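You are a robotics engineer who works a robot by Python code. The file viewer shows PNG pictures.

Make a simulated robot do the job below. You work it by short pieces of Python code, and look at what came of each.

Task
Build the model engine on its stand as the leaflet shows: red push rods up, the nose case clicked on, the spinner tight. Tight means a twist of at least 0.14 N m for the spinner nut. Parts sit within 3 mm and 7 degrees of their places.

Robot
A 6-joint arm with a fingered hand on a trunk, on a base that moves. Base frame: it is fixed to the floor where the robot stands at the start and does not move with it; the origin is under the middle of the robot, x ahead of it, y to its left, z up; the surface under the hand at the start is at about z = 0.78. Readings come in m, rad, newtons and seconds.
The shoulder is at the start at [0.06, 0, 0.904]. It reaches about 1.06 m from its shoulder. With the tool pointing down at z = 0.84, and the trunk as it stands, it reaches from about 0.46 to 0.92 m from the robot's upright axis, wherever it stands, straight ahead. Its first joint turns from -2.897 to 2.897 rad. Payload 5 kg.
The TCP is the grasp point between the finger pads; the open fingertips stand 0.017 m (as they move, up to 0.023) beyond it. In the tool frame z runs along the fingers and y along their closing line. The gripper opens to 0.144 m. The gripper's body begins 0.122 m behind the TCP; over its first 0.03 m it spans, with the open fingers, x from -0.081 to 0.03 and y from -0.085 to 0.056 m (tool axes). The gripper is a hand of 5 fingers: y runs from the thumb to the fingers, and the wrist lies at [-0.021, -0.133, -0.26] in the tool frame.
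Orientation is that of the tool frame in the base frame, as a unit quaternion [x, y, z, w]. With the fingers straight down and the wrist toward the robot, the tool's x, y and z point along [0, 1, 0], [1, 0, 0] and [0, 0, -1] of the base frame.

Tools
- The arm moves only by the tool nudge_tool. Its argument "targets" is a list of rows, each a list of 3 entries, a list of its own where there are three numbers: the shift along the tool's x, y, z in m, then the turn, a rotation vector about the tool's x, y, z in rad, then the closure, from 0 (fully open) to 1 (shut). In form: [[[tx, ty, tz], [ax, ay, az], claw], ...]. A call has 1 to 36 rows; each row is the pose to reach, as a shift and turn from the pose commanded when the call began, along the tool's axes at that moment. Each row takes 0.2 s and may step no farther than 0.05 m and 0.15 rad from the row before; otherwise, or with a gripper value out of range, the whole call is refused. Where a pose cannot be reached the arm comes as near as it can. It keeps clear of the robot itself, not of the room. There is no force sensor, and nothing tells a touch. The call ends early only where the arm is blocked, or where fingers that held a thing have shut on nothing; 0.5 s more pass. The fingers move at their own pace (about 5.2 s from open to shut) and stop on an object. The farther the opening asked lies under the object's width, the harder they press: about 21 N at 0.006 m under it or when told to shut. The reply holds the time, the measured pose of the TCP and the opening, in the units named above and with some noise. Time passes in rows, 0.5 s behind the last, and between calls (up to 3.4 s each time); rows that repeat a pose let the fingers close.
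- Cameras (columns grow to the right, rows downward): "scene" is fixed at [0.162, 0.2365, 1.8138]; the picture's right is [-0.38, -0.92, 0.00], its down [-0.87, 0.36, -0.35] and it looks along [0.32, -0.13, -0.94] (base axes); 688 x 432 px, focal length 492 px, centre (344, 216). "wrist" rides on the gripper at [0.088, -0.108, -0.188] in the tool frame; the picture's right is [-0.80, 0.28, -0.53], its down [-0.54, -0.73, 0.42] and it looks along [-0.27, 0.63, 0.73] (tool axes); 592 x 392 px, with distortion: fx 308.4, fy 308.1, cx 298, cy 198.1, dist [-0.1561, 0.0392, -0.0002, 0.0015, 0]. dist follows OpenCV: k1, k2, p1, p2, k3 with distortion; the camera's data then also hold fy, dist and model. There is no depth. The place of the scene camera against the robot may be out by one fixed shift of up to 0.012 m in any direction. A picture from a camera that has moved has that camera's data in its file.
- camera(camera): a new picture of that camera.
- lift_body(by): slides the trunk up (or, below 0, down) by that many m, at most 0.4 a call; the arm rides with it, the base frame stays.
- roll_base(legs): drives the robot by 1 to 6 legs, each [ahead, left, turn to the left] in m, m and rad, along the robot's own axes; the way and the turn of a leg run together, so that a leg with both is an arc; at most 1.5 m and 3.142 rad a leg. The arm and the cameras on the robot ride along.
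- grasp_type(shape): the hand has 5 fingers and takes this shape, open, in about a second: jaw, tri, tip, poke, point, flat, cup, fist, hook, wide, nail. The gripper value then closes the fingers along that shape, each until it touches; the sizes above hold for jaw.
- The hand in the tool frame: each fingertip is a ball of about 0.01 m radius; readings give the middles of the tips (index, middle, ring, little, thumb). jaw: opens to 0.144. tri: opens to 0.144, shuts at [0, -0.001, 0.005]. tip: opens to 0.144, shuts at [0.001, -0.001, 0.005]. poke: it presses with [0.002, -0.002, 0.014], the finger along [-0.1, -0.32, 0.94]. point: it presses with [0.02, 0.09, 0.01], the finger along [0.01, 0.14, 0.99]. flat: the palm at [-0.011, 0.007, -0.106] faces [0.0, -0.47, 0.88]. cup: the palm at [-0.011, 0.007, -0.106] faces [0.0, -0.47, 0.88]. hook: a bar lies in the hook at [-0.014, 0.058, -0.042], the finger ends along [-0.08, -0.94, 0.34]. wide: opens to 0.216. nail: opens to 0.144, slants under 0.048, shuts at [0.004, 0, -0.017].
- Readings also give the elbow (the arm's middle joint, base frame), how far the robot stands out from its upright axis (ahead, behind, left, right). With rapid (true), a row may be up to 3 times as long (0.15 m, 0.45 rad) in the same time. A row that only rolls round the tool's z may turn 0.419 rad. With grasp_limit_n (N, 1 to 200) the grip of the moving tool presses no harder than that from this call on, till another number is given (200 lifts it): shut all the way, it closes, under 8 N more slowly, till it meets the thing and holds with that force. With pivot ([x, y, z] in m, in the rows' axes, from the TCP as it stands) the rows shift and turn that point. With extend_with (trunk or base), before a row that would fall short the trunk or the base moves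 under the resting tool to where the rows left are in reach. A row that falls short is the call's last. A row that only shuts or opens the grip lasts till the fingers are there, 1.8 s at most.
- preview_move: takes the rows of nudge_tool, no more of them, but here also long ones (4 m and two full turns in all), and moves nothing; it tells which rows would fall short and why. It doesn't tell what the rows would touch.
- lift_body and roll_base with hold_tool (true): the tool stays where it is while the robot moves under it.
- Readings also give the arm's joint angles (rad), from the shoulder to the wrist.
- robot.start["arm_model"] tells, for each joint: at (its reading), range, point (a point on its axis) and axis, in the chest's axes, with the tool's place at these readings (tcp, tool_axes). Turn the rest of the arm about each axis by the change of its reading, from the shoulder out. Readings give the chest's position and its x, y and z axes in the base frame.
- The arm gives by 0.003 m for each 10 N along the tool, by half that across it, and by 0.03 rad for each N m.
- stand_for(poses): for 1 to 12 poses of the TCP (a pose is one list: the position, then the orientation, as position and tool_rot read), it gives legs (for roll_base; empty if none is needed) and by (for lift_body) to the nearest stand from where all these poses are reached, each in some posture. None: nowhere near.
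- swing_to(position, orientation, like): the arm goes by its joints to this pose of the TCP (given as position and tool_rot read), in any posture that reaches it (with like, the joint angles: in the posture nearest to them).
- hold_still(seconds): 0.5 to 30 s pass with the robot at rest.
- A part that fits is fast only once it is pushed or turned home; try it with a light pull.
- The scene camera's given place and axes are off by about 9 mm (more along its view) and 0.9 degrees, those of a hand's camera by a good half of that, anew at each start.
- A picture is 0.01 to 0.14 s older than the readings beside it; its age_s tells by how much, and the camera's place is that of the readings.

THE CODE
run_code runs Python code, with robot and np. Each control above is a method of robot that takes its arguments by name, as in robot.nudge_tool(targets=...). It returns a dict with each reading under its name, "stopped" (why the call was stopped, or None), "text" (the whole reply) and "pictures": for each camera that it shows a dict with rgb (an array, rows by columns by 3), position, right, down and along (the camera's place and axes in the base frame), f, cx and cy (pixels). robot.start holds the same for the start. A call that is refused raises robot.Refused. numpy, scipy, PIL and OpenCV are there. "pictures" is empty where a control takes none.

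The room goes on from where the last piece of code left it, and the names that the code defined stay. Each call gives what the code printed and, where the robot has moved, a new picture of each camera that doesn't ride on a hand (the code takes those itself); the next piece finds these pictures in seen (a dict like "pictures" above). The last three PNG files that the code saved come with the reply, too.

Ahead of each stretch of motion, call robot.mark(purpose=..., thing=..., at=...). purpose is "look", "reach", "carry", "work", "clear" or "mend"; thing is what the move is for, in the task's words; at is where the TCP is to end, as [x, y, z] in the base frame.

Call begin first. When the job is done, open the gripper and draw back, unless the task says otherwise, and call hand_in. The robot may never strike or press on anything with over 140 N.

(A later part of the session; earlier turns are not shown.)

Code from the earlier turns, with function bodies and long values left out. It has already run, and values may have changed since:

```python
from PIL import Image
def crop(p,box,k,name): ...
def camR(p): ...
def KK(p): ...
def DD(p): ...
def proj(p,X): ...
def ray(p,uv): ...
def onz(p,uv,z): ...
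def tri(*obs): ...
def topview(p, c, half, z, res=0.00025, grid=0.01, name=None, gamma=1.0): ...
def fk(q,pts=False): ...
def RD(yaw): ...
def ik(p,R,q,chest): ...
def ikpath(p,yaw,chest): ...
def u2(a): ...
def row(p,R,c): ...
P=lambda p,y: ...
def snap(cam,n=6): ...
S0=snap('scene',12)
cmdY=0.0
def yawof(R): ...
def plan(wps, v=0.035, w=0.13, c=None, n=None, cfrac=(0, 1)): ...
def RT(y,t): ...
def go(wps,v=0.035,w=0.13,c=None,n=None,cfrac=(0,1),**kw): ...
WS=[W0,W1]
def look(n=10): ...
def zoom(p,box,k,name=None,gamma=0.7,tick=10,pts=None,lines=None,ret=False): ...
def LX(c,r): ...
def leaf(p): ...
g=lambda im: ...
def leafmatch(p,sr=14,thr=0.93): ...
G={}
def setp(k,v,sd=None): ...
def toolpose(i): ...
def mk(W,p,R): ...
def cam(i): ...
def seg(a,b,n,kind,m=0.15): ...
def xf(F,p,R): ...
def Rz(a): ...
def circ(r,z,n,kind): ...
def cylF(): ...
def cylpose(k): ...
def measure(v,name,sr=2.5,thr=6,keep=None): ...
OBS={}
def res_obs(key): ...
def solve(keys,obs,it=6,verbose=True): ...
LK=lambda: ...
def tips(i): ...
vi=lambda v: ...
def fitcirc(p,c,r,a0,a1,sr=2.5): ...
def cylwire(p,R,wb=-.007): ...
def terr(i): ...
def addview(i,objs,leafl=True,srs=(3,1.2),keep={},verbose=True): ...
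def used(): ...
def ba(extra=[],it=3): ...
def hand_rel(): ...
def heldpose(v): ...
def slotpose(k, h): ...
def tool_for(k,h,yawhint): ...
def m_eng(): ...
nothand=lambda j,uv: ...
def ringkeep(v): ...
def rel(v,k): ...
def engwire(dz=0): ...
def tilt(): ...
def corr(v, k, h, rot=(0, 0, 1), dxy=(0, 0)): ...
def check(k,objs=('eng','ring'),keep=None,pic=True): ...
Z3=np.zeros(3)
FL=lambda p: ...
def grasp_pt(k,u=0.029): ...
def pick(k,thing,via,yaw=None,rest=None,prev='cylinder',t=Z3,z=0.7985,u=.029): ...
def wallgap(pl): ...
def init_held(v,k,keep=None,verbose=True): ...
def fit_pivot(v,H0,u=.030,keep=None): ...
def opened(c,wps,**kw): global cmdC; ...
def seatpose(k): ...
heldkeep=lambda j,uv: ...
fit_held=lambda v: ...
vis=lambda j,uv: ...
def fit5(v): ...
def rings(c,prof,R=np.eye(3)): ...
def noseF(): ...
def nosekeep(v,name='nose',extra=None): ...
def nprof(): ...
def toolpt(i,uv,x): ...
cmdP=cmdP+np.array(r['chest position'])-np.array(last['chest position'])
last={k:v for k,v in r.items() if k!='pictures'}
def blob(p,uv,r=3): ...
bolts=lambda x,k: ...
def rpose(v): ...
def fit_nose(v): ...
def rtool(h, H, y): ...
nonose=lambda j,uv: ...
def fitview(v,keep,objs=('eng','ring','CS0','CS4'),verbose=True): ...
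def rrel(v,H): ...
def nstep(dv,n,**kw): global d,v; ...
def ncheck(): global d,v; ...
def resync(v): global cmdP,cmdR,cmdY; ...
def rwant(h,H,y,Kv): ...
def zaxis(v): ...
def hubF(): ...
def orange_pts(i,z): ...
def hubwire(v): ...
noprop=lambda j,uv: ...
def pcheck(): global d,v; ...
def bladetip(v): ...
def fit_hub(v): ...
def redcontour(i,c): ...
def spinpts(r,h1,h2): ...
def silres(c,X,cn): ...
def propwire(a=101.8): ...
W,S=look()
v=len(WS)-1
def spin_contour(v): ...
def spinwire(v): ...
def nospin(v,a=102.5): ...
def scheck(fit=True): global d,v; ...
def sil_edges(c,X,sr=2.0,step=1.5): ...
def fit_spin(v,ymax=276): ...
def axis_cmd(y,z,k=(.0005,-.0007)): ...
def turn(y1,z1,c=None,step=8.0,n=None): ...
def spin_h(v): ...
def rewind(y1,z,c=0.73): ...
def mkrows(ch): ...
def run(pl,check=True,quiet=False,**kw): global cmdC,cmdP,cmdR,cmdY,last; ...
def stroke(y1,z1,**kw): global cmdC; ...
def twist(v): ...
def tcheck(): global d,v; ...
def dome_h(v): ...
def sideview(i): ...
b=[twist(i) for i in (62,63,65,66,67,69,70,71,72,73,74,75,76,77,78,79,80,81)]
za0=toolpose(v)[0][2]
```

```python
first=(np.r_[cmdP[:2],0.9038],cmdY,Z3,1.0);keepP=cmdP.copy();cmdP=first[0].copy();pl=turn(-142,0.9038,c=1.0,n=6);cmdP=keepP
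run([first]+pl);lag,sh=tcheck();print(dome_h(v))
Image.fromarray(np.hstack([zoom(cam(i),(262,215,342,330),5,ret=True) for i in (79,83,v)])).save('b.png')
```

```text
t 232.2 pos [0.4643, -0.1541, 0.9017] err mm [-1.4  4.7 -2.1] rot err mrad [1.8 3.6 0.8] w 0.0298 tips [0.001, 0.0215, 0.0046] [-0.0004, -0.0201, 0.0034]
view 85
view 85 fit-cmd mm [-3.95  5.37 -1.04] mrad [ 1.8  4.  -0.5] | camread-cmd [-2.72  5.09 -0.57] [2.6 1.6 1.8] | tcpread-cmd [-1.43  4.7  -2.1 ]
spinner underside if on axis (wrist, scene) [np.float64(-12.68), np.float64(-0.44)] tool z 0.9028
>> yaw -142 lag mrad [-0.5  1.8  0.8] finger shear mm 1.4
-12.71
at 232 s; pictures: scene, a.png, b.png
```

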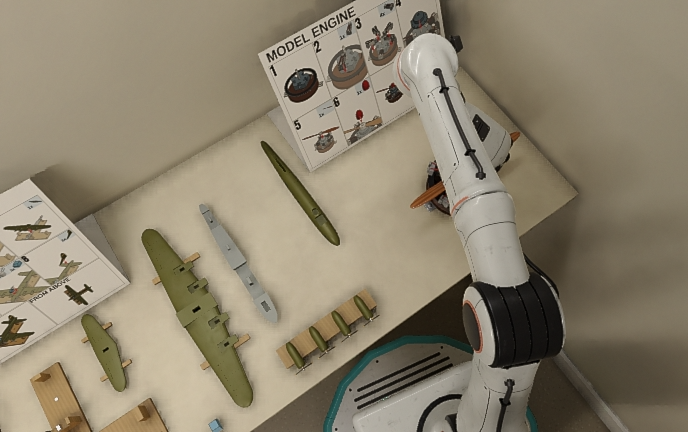

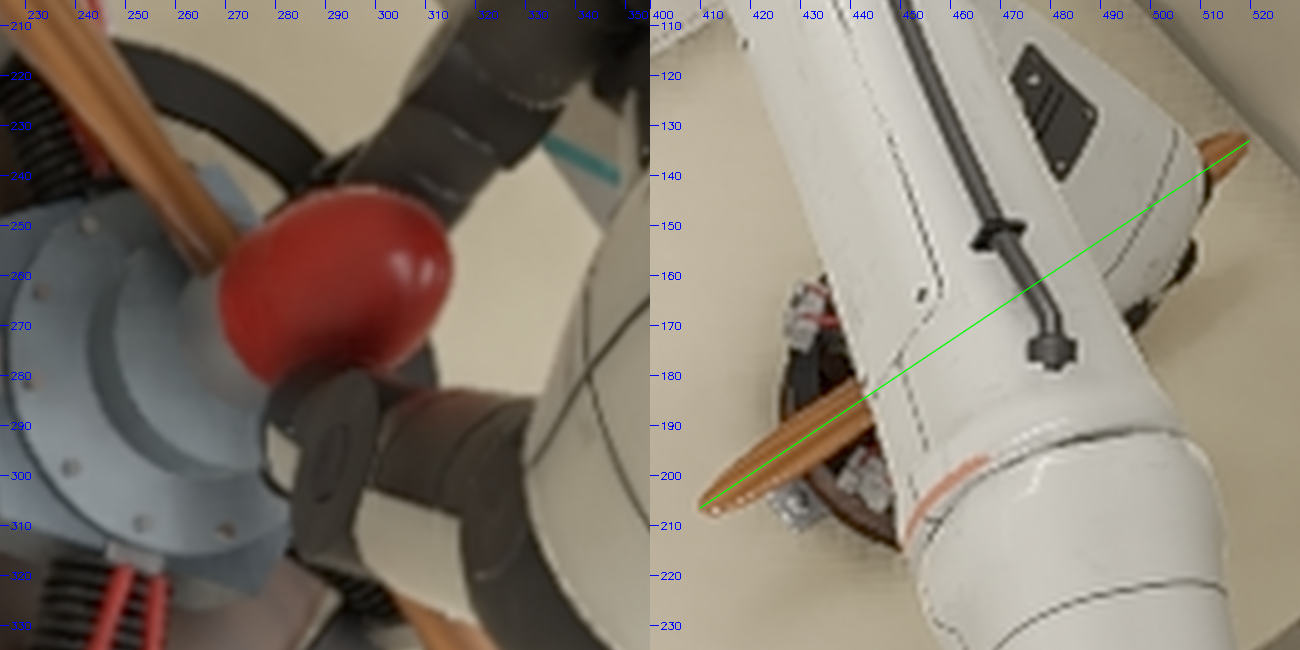

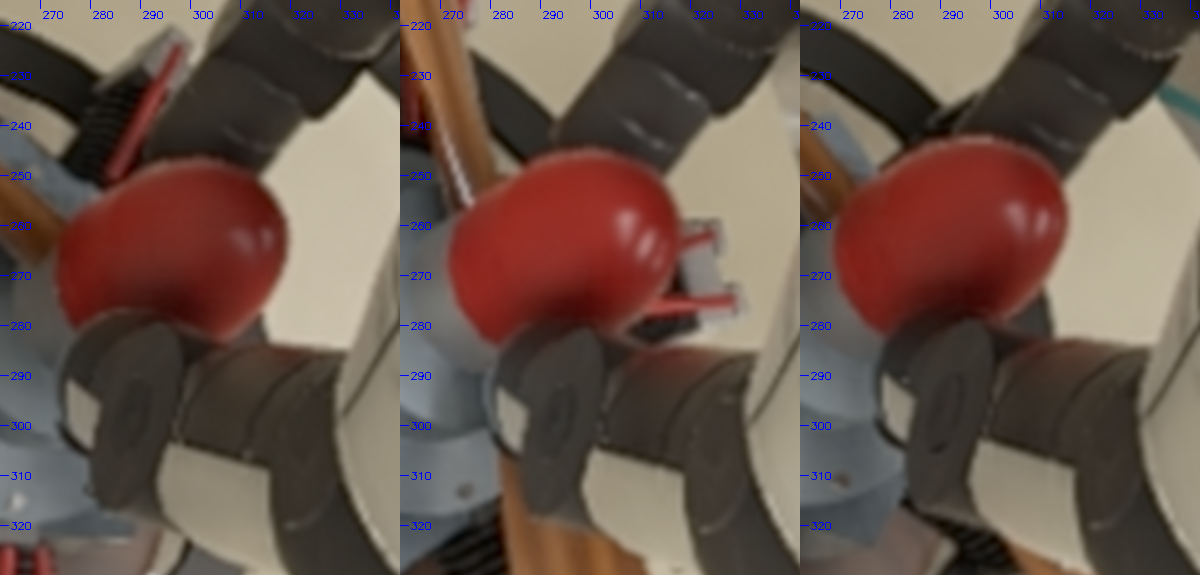

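```python
run(rewind(-75,0.9040));lag0,sh0=tcheck();print(dome_h(v));vo=v
run([(cmdP.copy(),cmdY,Z3,.92)]+turn(-85,cmdP[2],c=.92,n=3));lag,sh=tcheck();vs=[v]
for y in (-93,-101):
    run(turn(y,cmdP[2],n=2));lag,sh=tcheck();print(dome_h(v));vs.append(v)
Image.fromarray(np.hstack([zoom(cam(i),(262,215,342,330),4,ret=True) for i in [vo]+vs])).save('b.png')
```

```text
t 235.5 pos [0.4663, -0.1587, 0.9038] err mm [ 0.5  0.1 -0.2] rot err mrad [-7.9 -1.  -3.2] w 0.0336 tips [0.0001, 0.0279, 0.0052] [-0.0002, -0.0291, 0.0035]
view 86
view 86 fit-cmd mm [-0.74  0.4  -0.07] mrad [-5.9 -1.3 -3.8] | camread-cmd [-0.65  0.96  0.07] [-5.7 -1.1 -1.8] | tcpread-cmd [ 0.53  0.13 -0.2 ]
spinner underside if on axis (wrist, scene) [np.float64(-12.56), np.float64(-8.05)] tool z 0.9039
>> yaw -75 lag mrad [-3.8 -1.8 -3.2] finger shear mm 0.3
-12.6
t 237.2 pos [0.4672, -0.1586, 0.9024] err mm [ 1.5  0.3 -1.6] rot err mrad [-4.  -0.2  2.8] w 0.0234 tips [0.0015, 0.0216, 0.0044] [-0.003, -0.0204, 0.0041]
view 87
view 87 fit-cmd mm [ 0.21  0.35 -1.26] mrad [-0.6 -2.6  3.4] | camread-cmd [ 0.11  0.69 -0.04] [-1.6 -2.9  5.5] | tcpread-cmd [ 1.49  0.27 -1.6 ]
spinner underside if on axis (wrist, scene) [np.float64(-12.44), np.float64(-8.69)] tool z 0.9027
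>> yaw -85 lag mrad [3.4 5.5 2.8] finger shear mm 4.5
t 238.2 pos [0.4686, -0.1585, 0.9035] err mm [ 2.9  0.4 -0.5] rot err mrad [-0.1 -4.   6.4] w 0.0228 tips [0.0017, 0.0211, 0.0047] [-0.0045, -0.0216, 0.0043]
view 88
view 88 fit-cmd mm [ 0.76  0.01 -1.6 ] mrad [-2.4 -1.2  5.1] | camread-cmd [ 1.54  0.48 -0.62] [-3.1 -2.5  7.4] | tcpread-cmd [ 2.92  0.39 -0.5 ]
spinner underside if on axis (wrist, scene) [np.float64(-12.85), np.float64(-4.06)] tool z 0.9024
>> yaw -93 lag mrad [5.1 7.4 6.4] finger shear mm 6.2
-13.0
t 239.1 pos [0.4689, -0.1589, 0.9039] err mm [ 3.3  0.  -0.1] rot err mrad [-6.4 -3.4  5.8] w 0.0217 tips [0.0018, 0.0209, 0.0057] [-0.0007, -0.0211, 0.0047]
view 89
view 89 fit-cmd mm [ 1.06 -0.32 -1.43] mrad [-6.4 -7.1  5.6] | camread-cmd [ 0.05 -0.32 -0.6 ] [-6.5 -5.5  7.3] | tcpread-cmd [ 3.25  0.   -0.1 ]
spinner underside if on axis (wrist, scene) [np.float64(-12.79), np.float64(-3.71)] tool z 0.9026
>> yaw -101 lag mrad [5.6 7.3 5.8] finger shear mm 2.5
-12.91
at 239 s; pictures: scene, a.png, b.png
```

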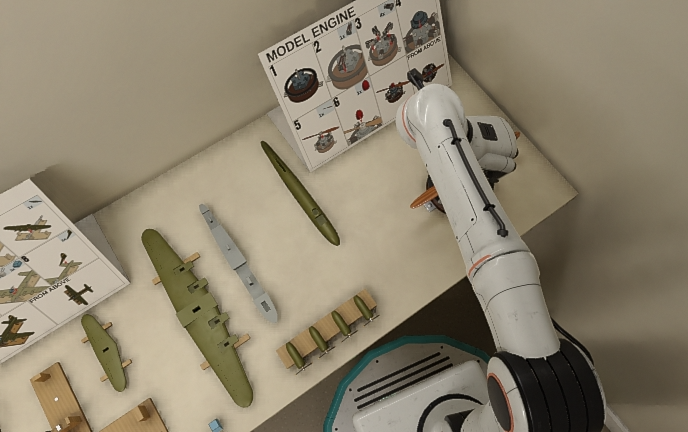

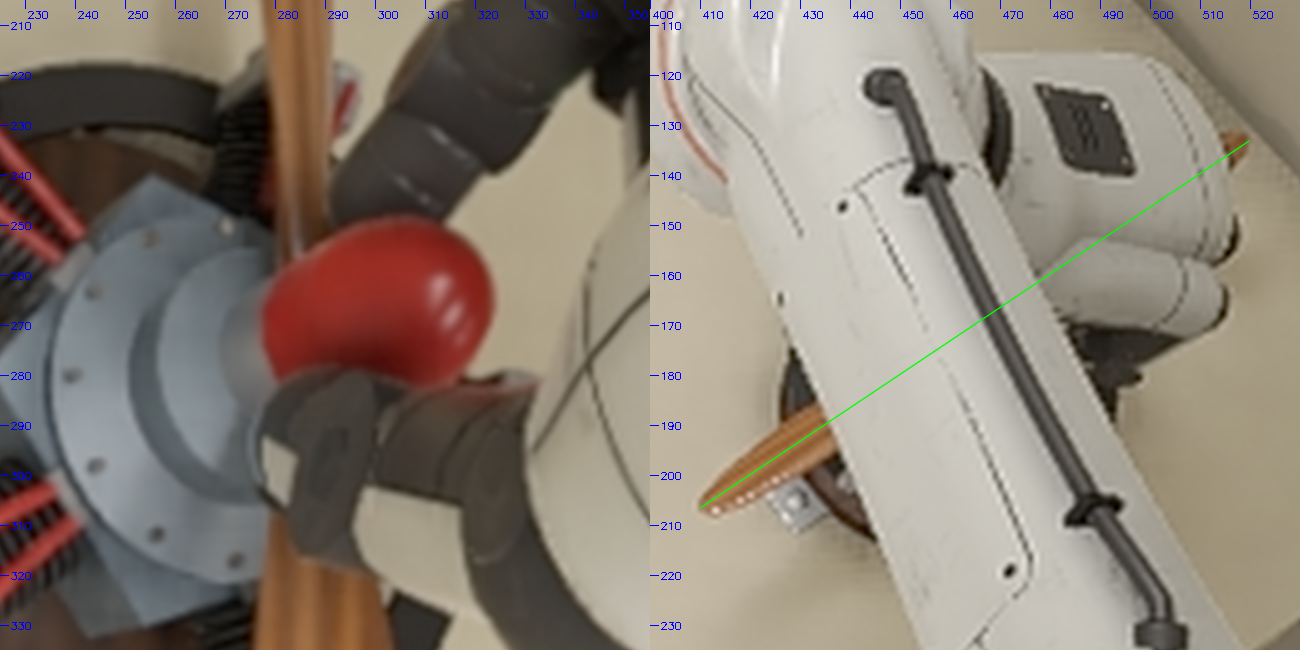

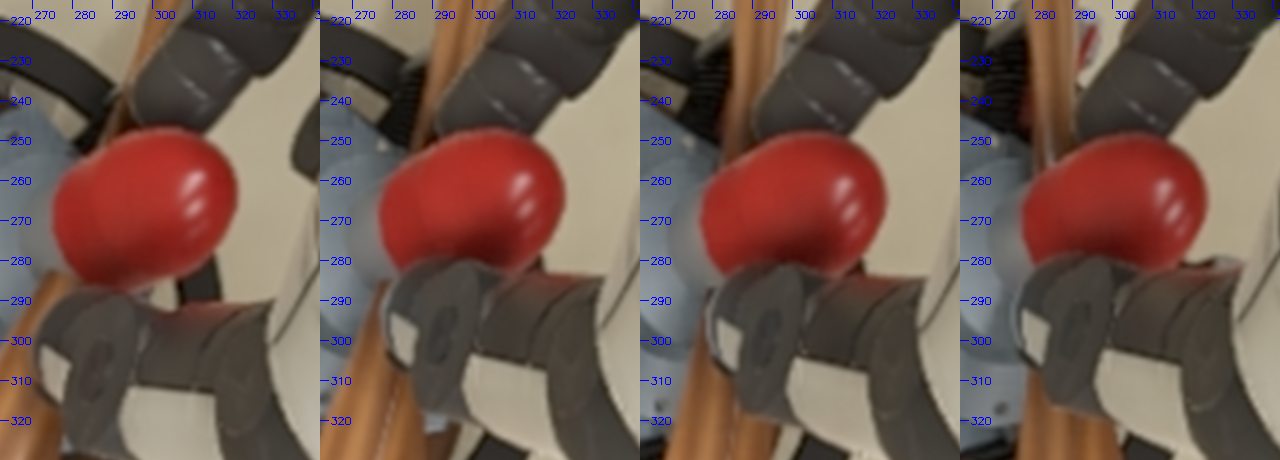

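```python
pe=[0.39,-0.20,1.03]
robot.mark(purpose='clear',thing='spinner',at=pe)
first,pl=opened(0.72,[(cmdP+[0,0,.05],cmdY),(pe,-20)],c=0.0,cfrac=(.2,.8),v=0.03,w=0.13)
run([first]+pl)
W,S=look(12);v=len(WS)-1
fitview(v,nospin(v),objs=('eng','ring'),verbose=False)
for k in range(5):
    setp('CS%d'%k,np.zeros(6),[.0005,.0005,.003,.05,.05,.05])
    for i in (v,'s%d'%v): OBS[(i,'CS%d'%k)]=measure(i,'CS%d'%k,1.5,keep=lambda j,uv:j>=17)
    solve(['CS%d'%k],[o for o in OBS if o[1]=='CS%d'%k and vi(o[0])>=74],3,False);print(k,np.round(G['CS%d'%k][:3]*1e3,1),np.round(np.degrees(G['CS%d'%k][3:]),1))
crop(W,(0,0,592,392),2,'a.png');zoom(cam('s%d'%v),(390,110,540,230),7,'b.png',lines=propwire())
Image.fromarray(np.clip(np.abs(S['flt']-S0['flt'])*3,0,255).astype(np.uint8)).resize((1032,648)).save('c.png')
```

```text
Traceback (most recent call last):
  File "code99", line 4, in <module>
    first,pl=opened(0.72,[(cmdP+[0,0,.05],cmdY),(pe,-20)],c=0.0,cfrac=(.2,.8),v=0.03,w=0.13)
             ~~~~~~^^^^^^^^^^^^^^^^^^^^^^^^^^^^^^^^^^^^^^^^^^^^^^^^^^^^^^^^^^^^^^^^^^^^^^^^^
TypeError: opened() got multiple values for argument 'c'
at 239 s; pictures: none, as the robot has not moved
```

```python
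first=(cmdP.copy(),cmdY,tilt(),0.72);cmdC=0.72
pl=plan([(cmdP+[0,0,.05],cmdY),(pe,-20)],c=0.0,cfrac=(.2,.9),v=0.03,w=0.13)
run([first]+pl)
W,S=look(12);v=len(WS)-1
fitview(v,nospin(v),objs=('eng','ring'),verbose=False)
for k in range(5):
    setp('CS%d'%k,np.zeros(6),[.0005,.0005,.003,.05,.05,.05])
    for i in (v,'s%d'%v): OBS[(i,'CS%d'%k)]=measure(i,'CS%d'%k,1.5,keep=lambda j,uv:j>=17)
    solve(['CS%d'%k],[o for o in OBS if o[1]=='CS%d'%k and vi(o[0])>=74],3,False);print(k,np.round(G['CS%d'%k][:3]*1e3,1),np.round(np.degrees(G['CS%d'%k][3:]),1))
crop(W,(0,0,592,392),2,'a.png');zoom(cam('s%d'%v),(390,110,540,230),7,'b.png',lines=propwire())
Image.fromarray(np.clip(np.abs(S['flt']-S0['flt'])*3,0,255).astype(np.uint8)).resize((1032,648)).save('c.png')
```

```text
t 244.8 pos [0.39, -0.1988, 1.0303] err mm [0.  1.2 0.3] rot err mrad [-0.5 -2.8  0.9] w 0.1371 tips [0.0001, 0.0805, 0.0045] [-0.0003, -0.0831, 0.003]
view 90
view 90 fit-cmd mm [-1.19  0.14 -0.53] mrad [-0.1 -1.6 -0.6] | camread-cmd [-1.86  0.2  -0.22] [-0.1 -0.9 -0.6] | tcpread-cmd [0.  1.2 0.3]
0 [ 0.4 -0.6  0.2] [ 0.1 -0.   0.1]
1 [ 0.  -0.1 -0.2] [ 1.4  0.  -0.4]
2 [0.4 0.2 0.3] [-0.2 -0.  -0.1]
3 [-0.1  0.2  0. ] [-0.2  0.2 -0.3]
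4 [0.1 0.  0.2] [1.4 0.4 0. ]
at 248 s; pictures: scene, a.png, b.png, c.png
```

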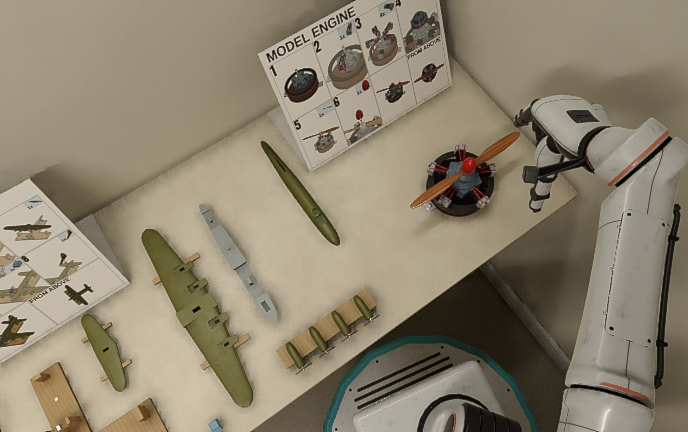

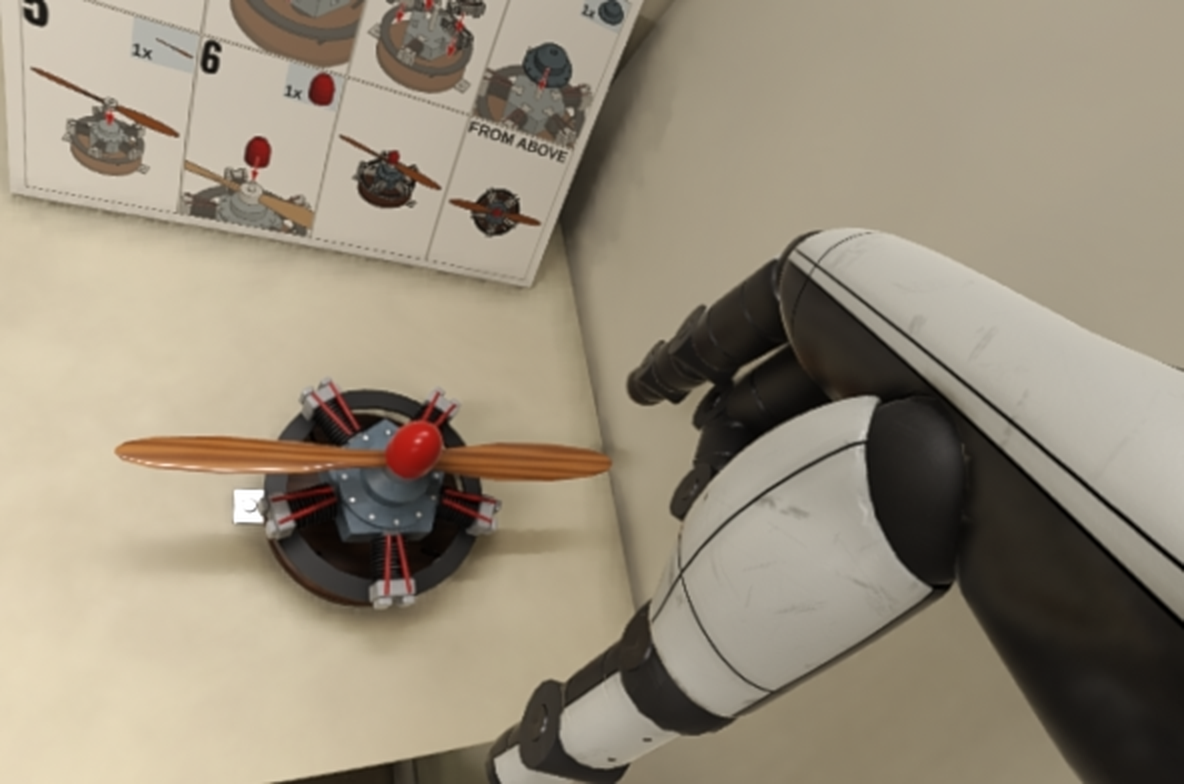

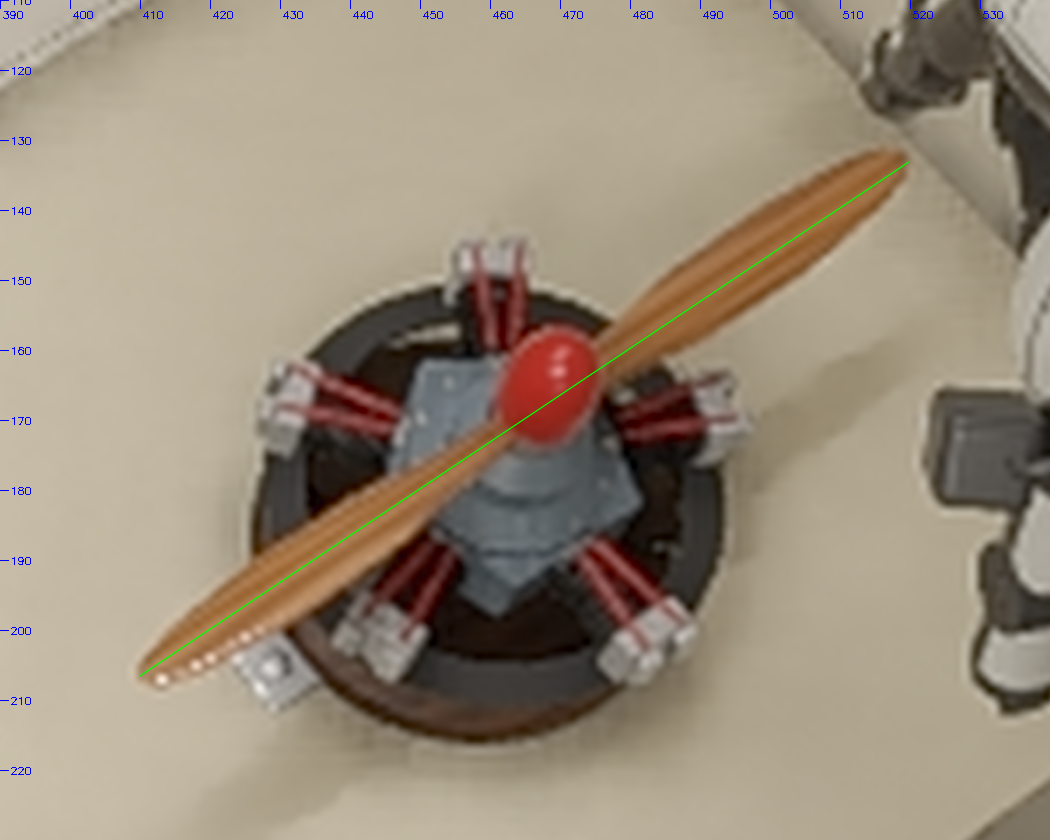

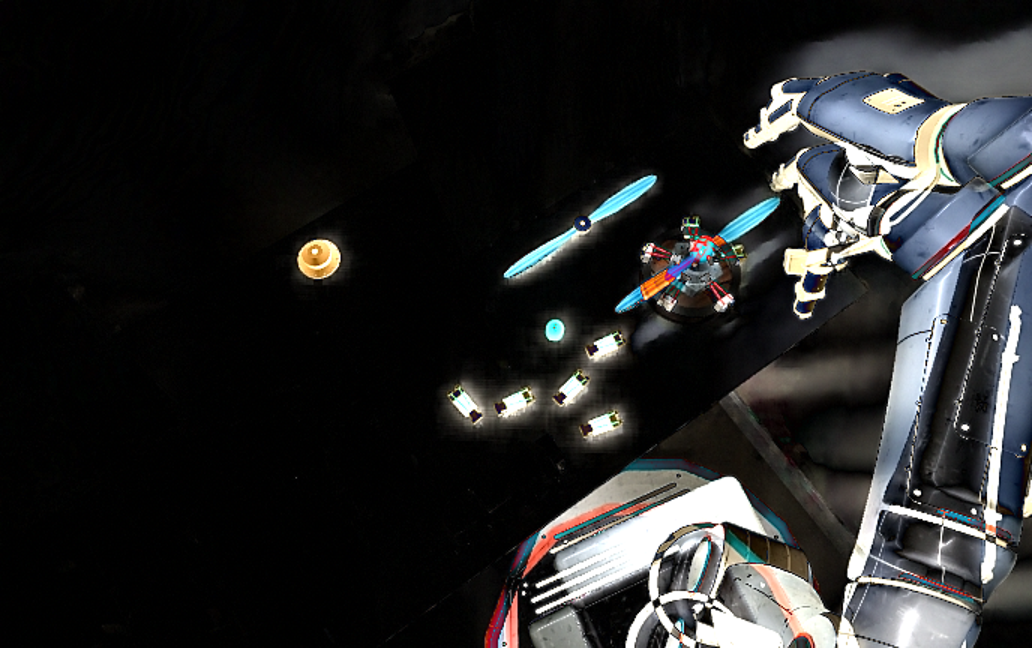

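Request:
hand_in()

```text
Handed in.
```

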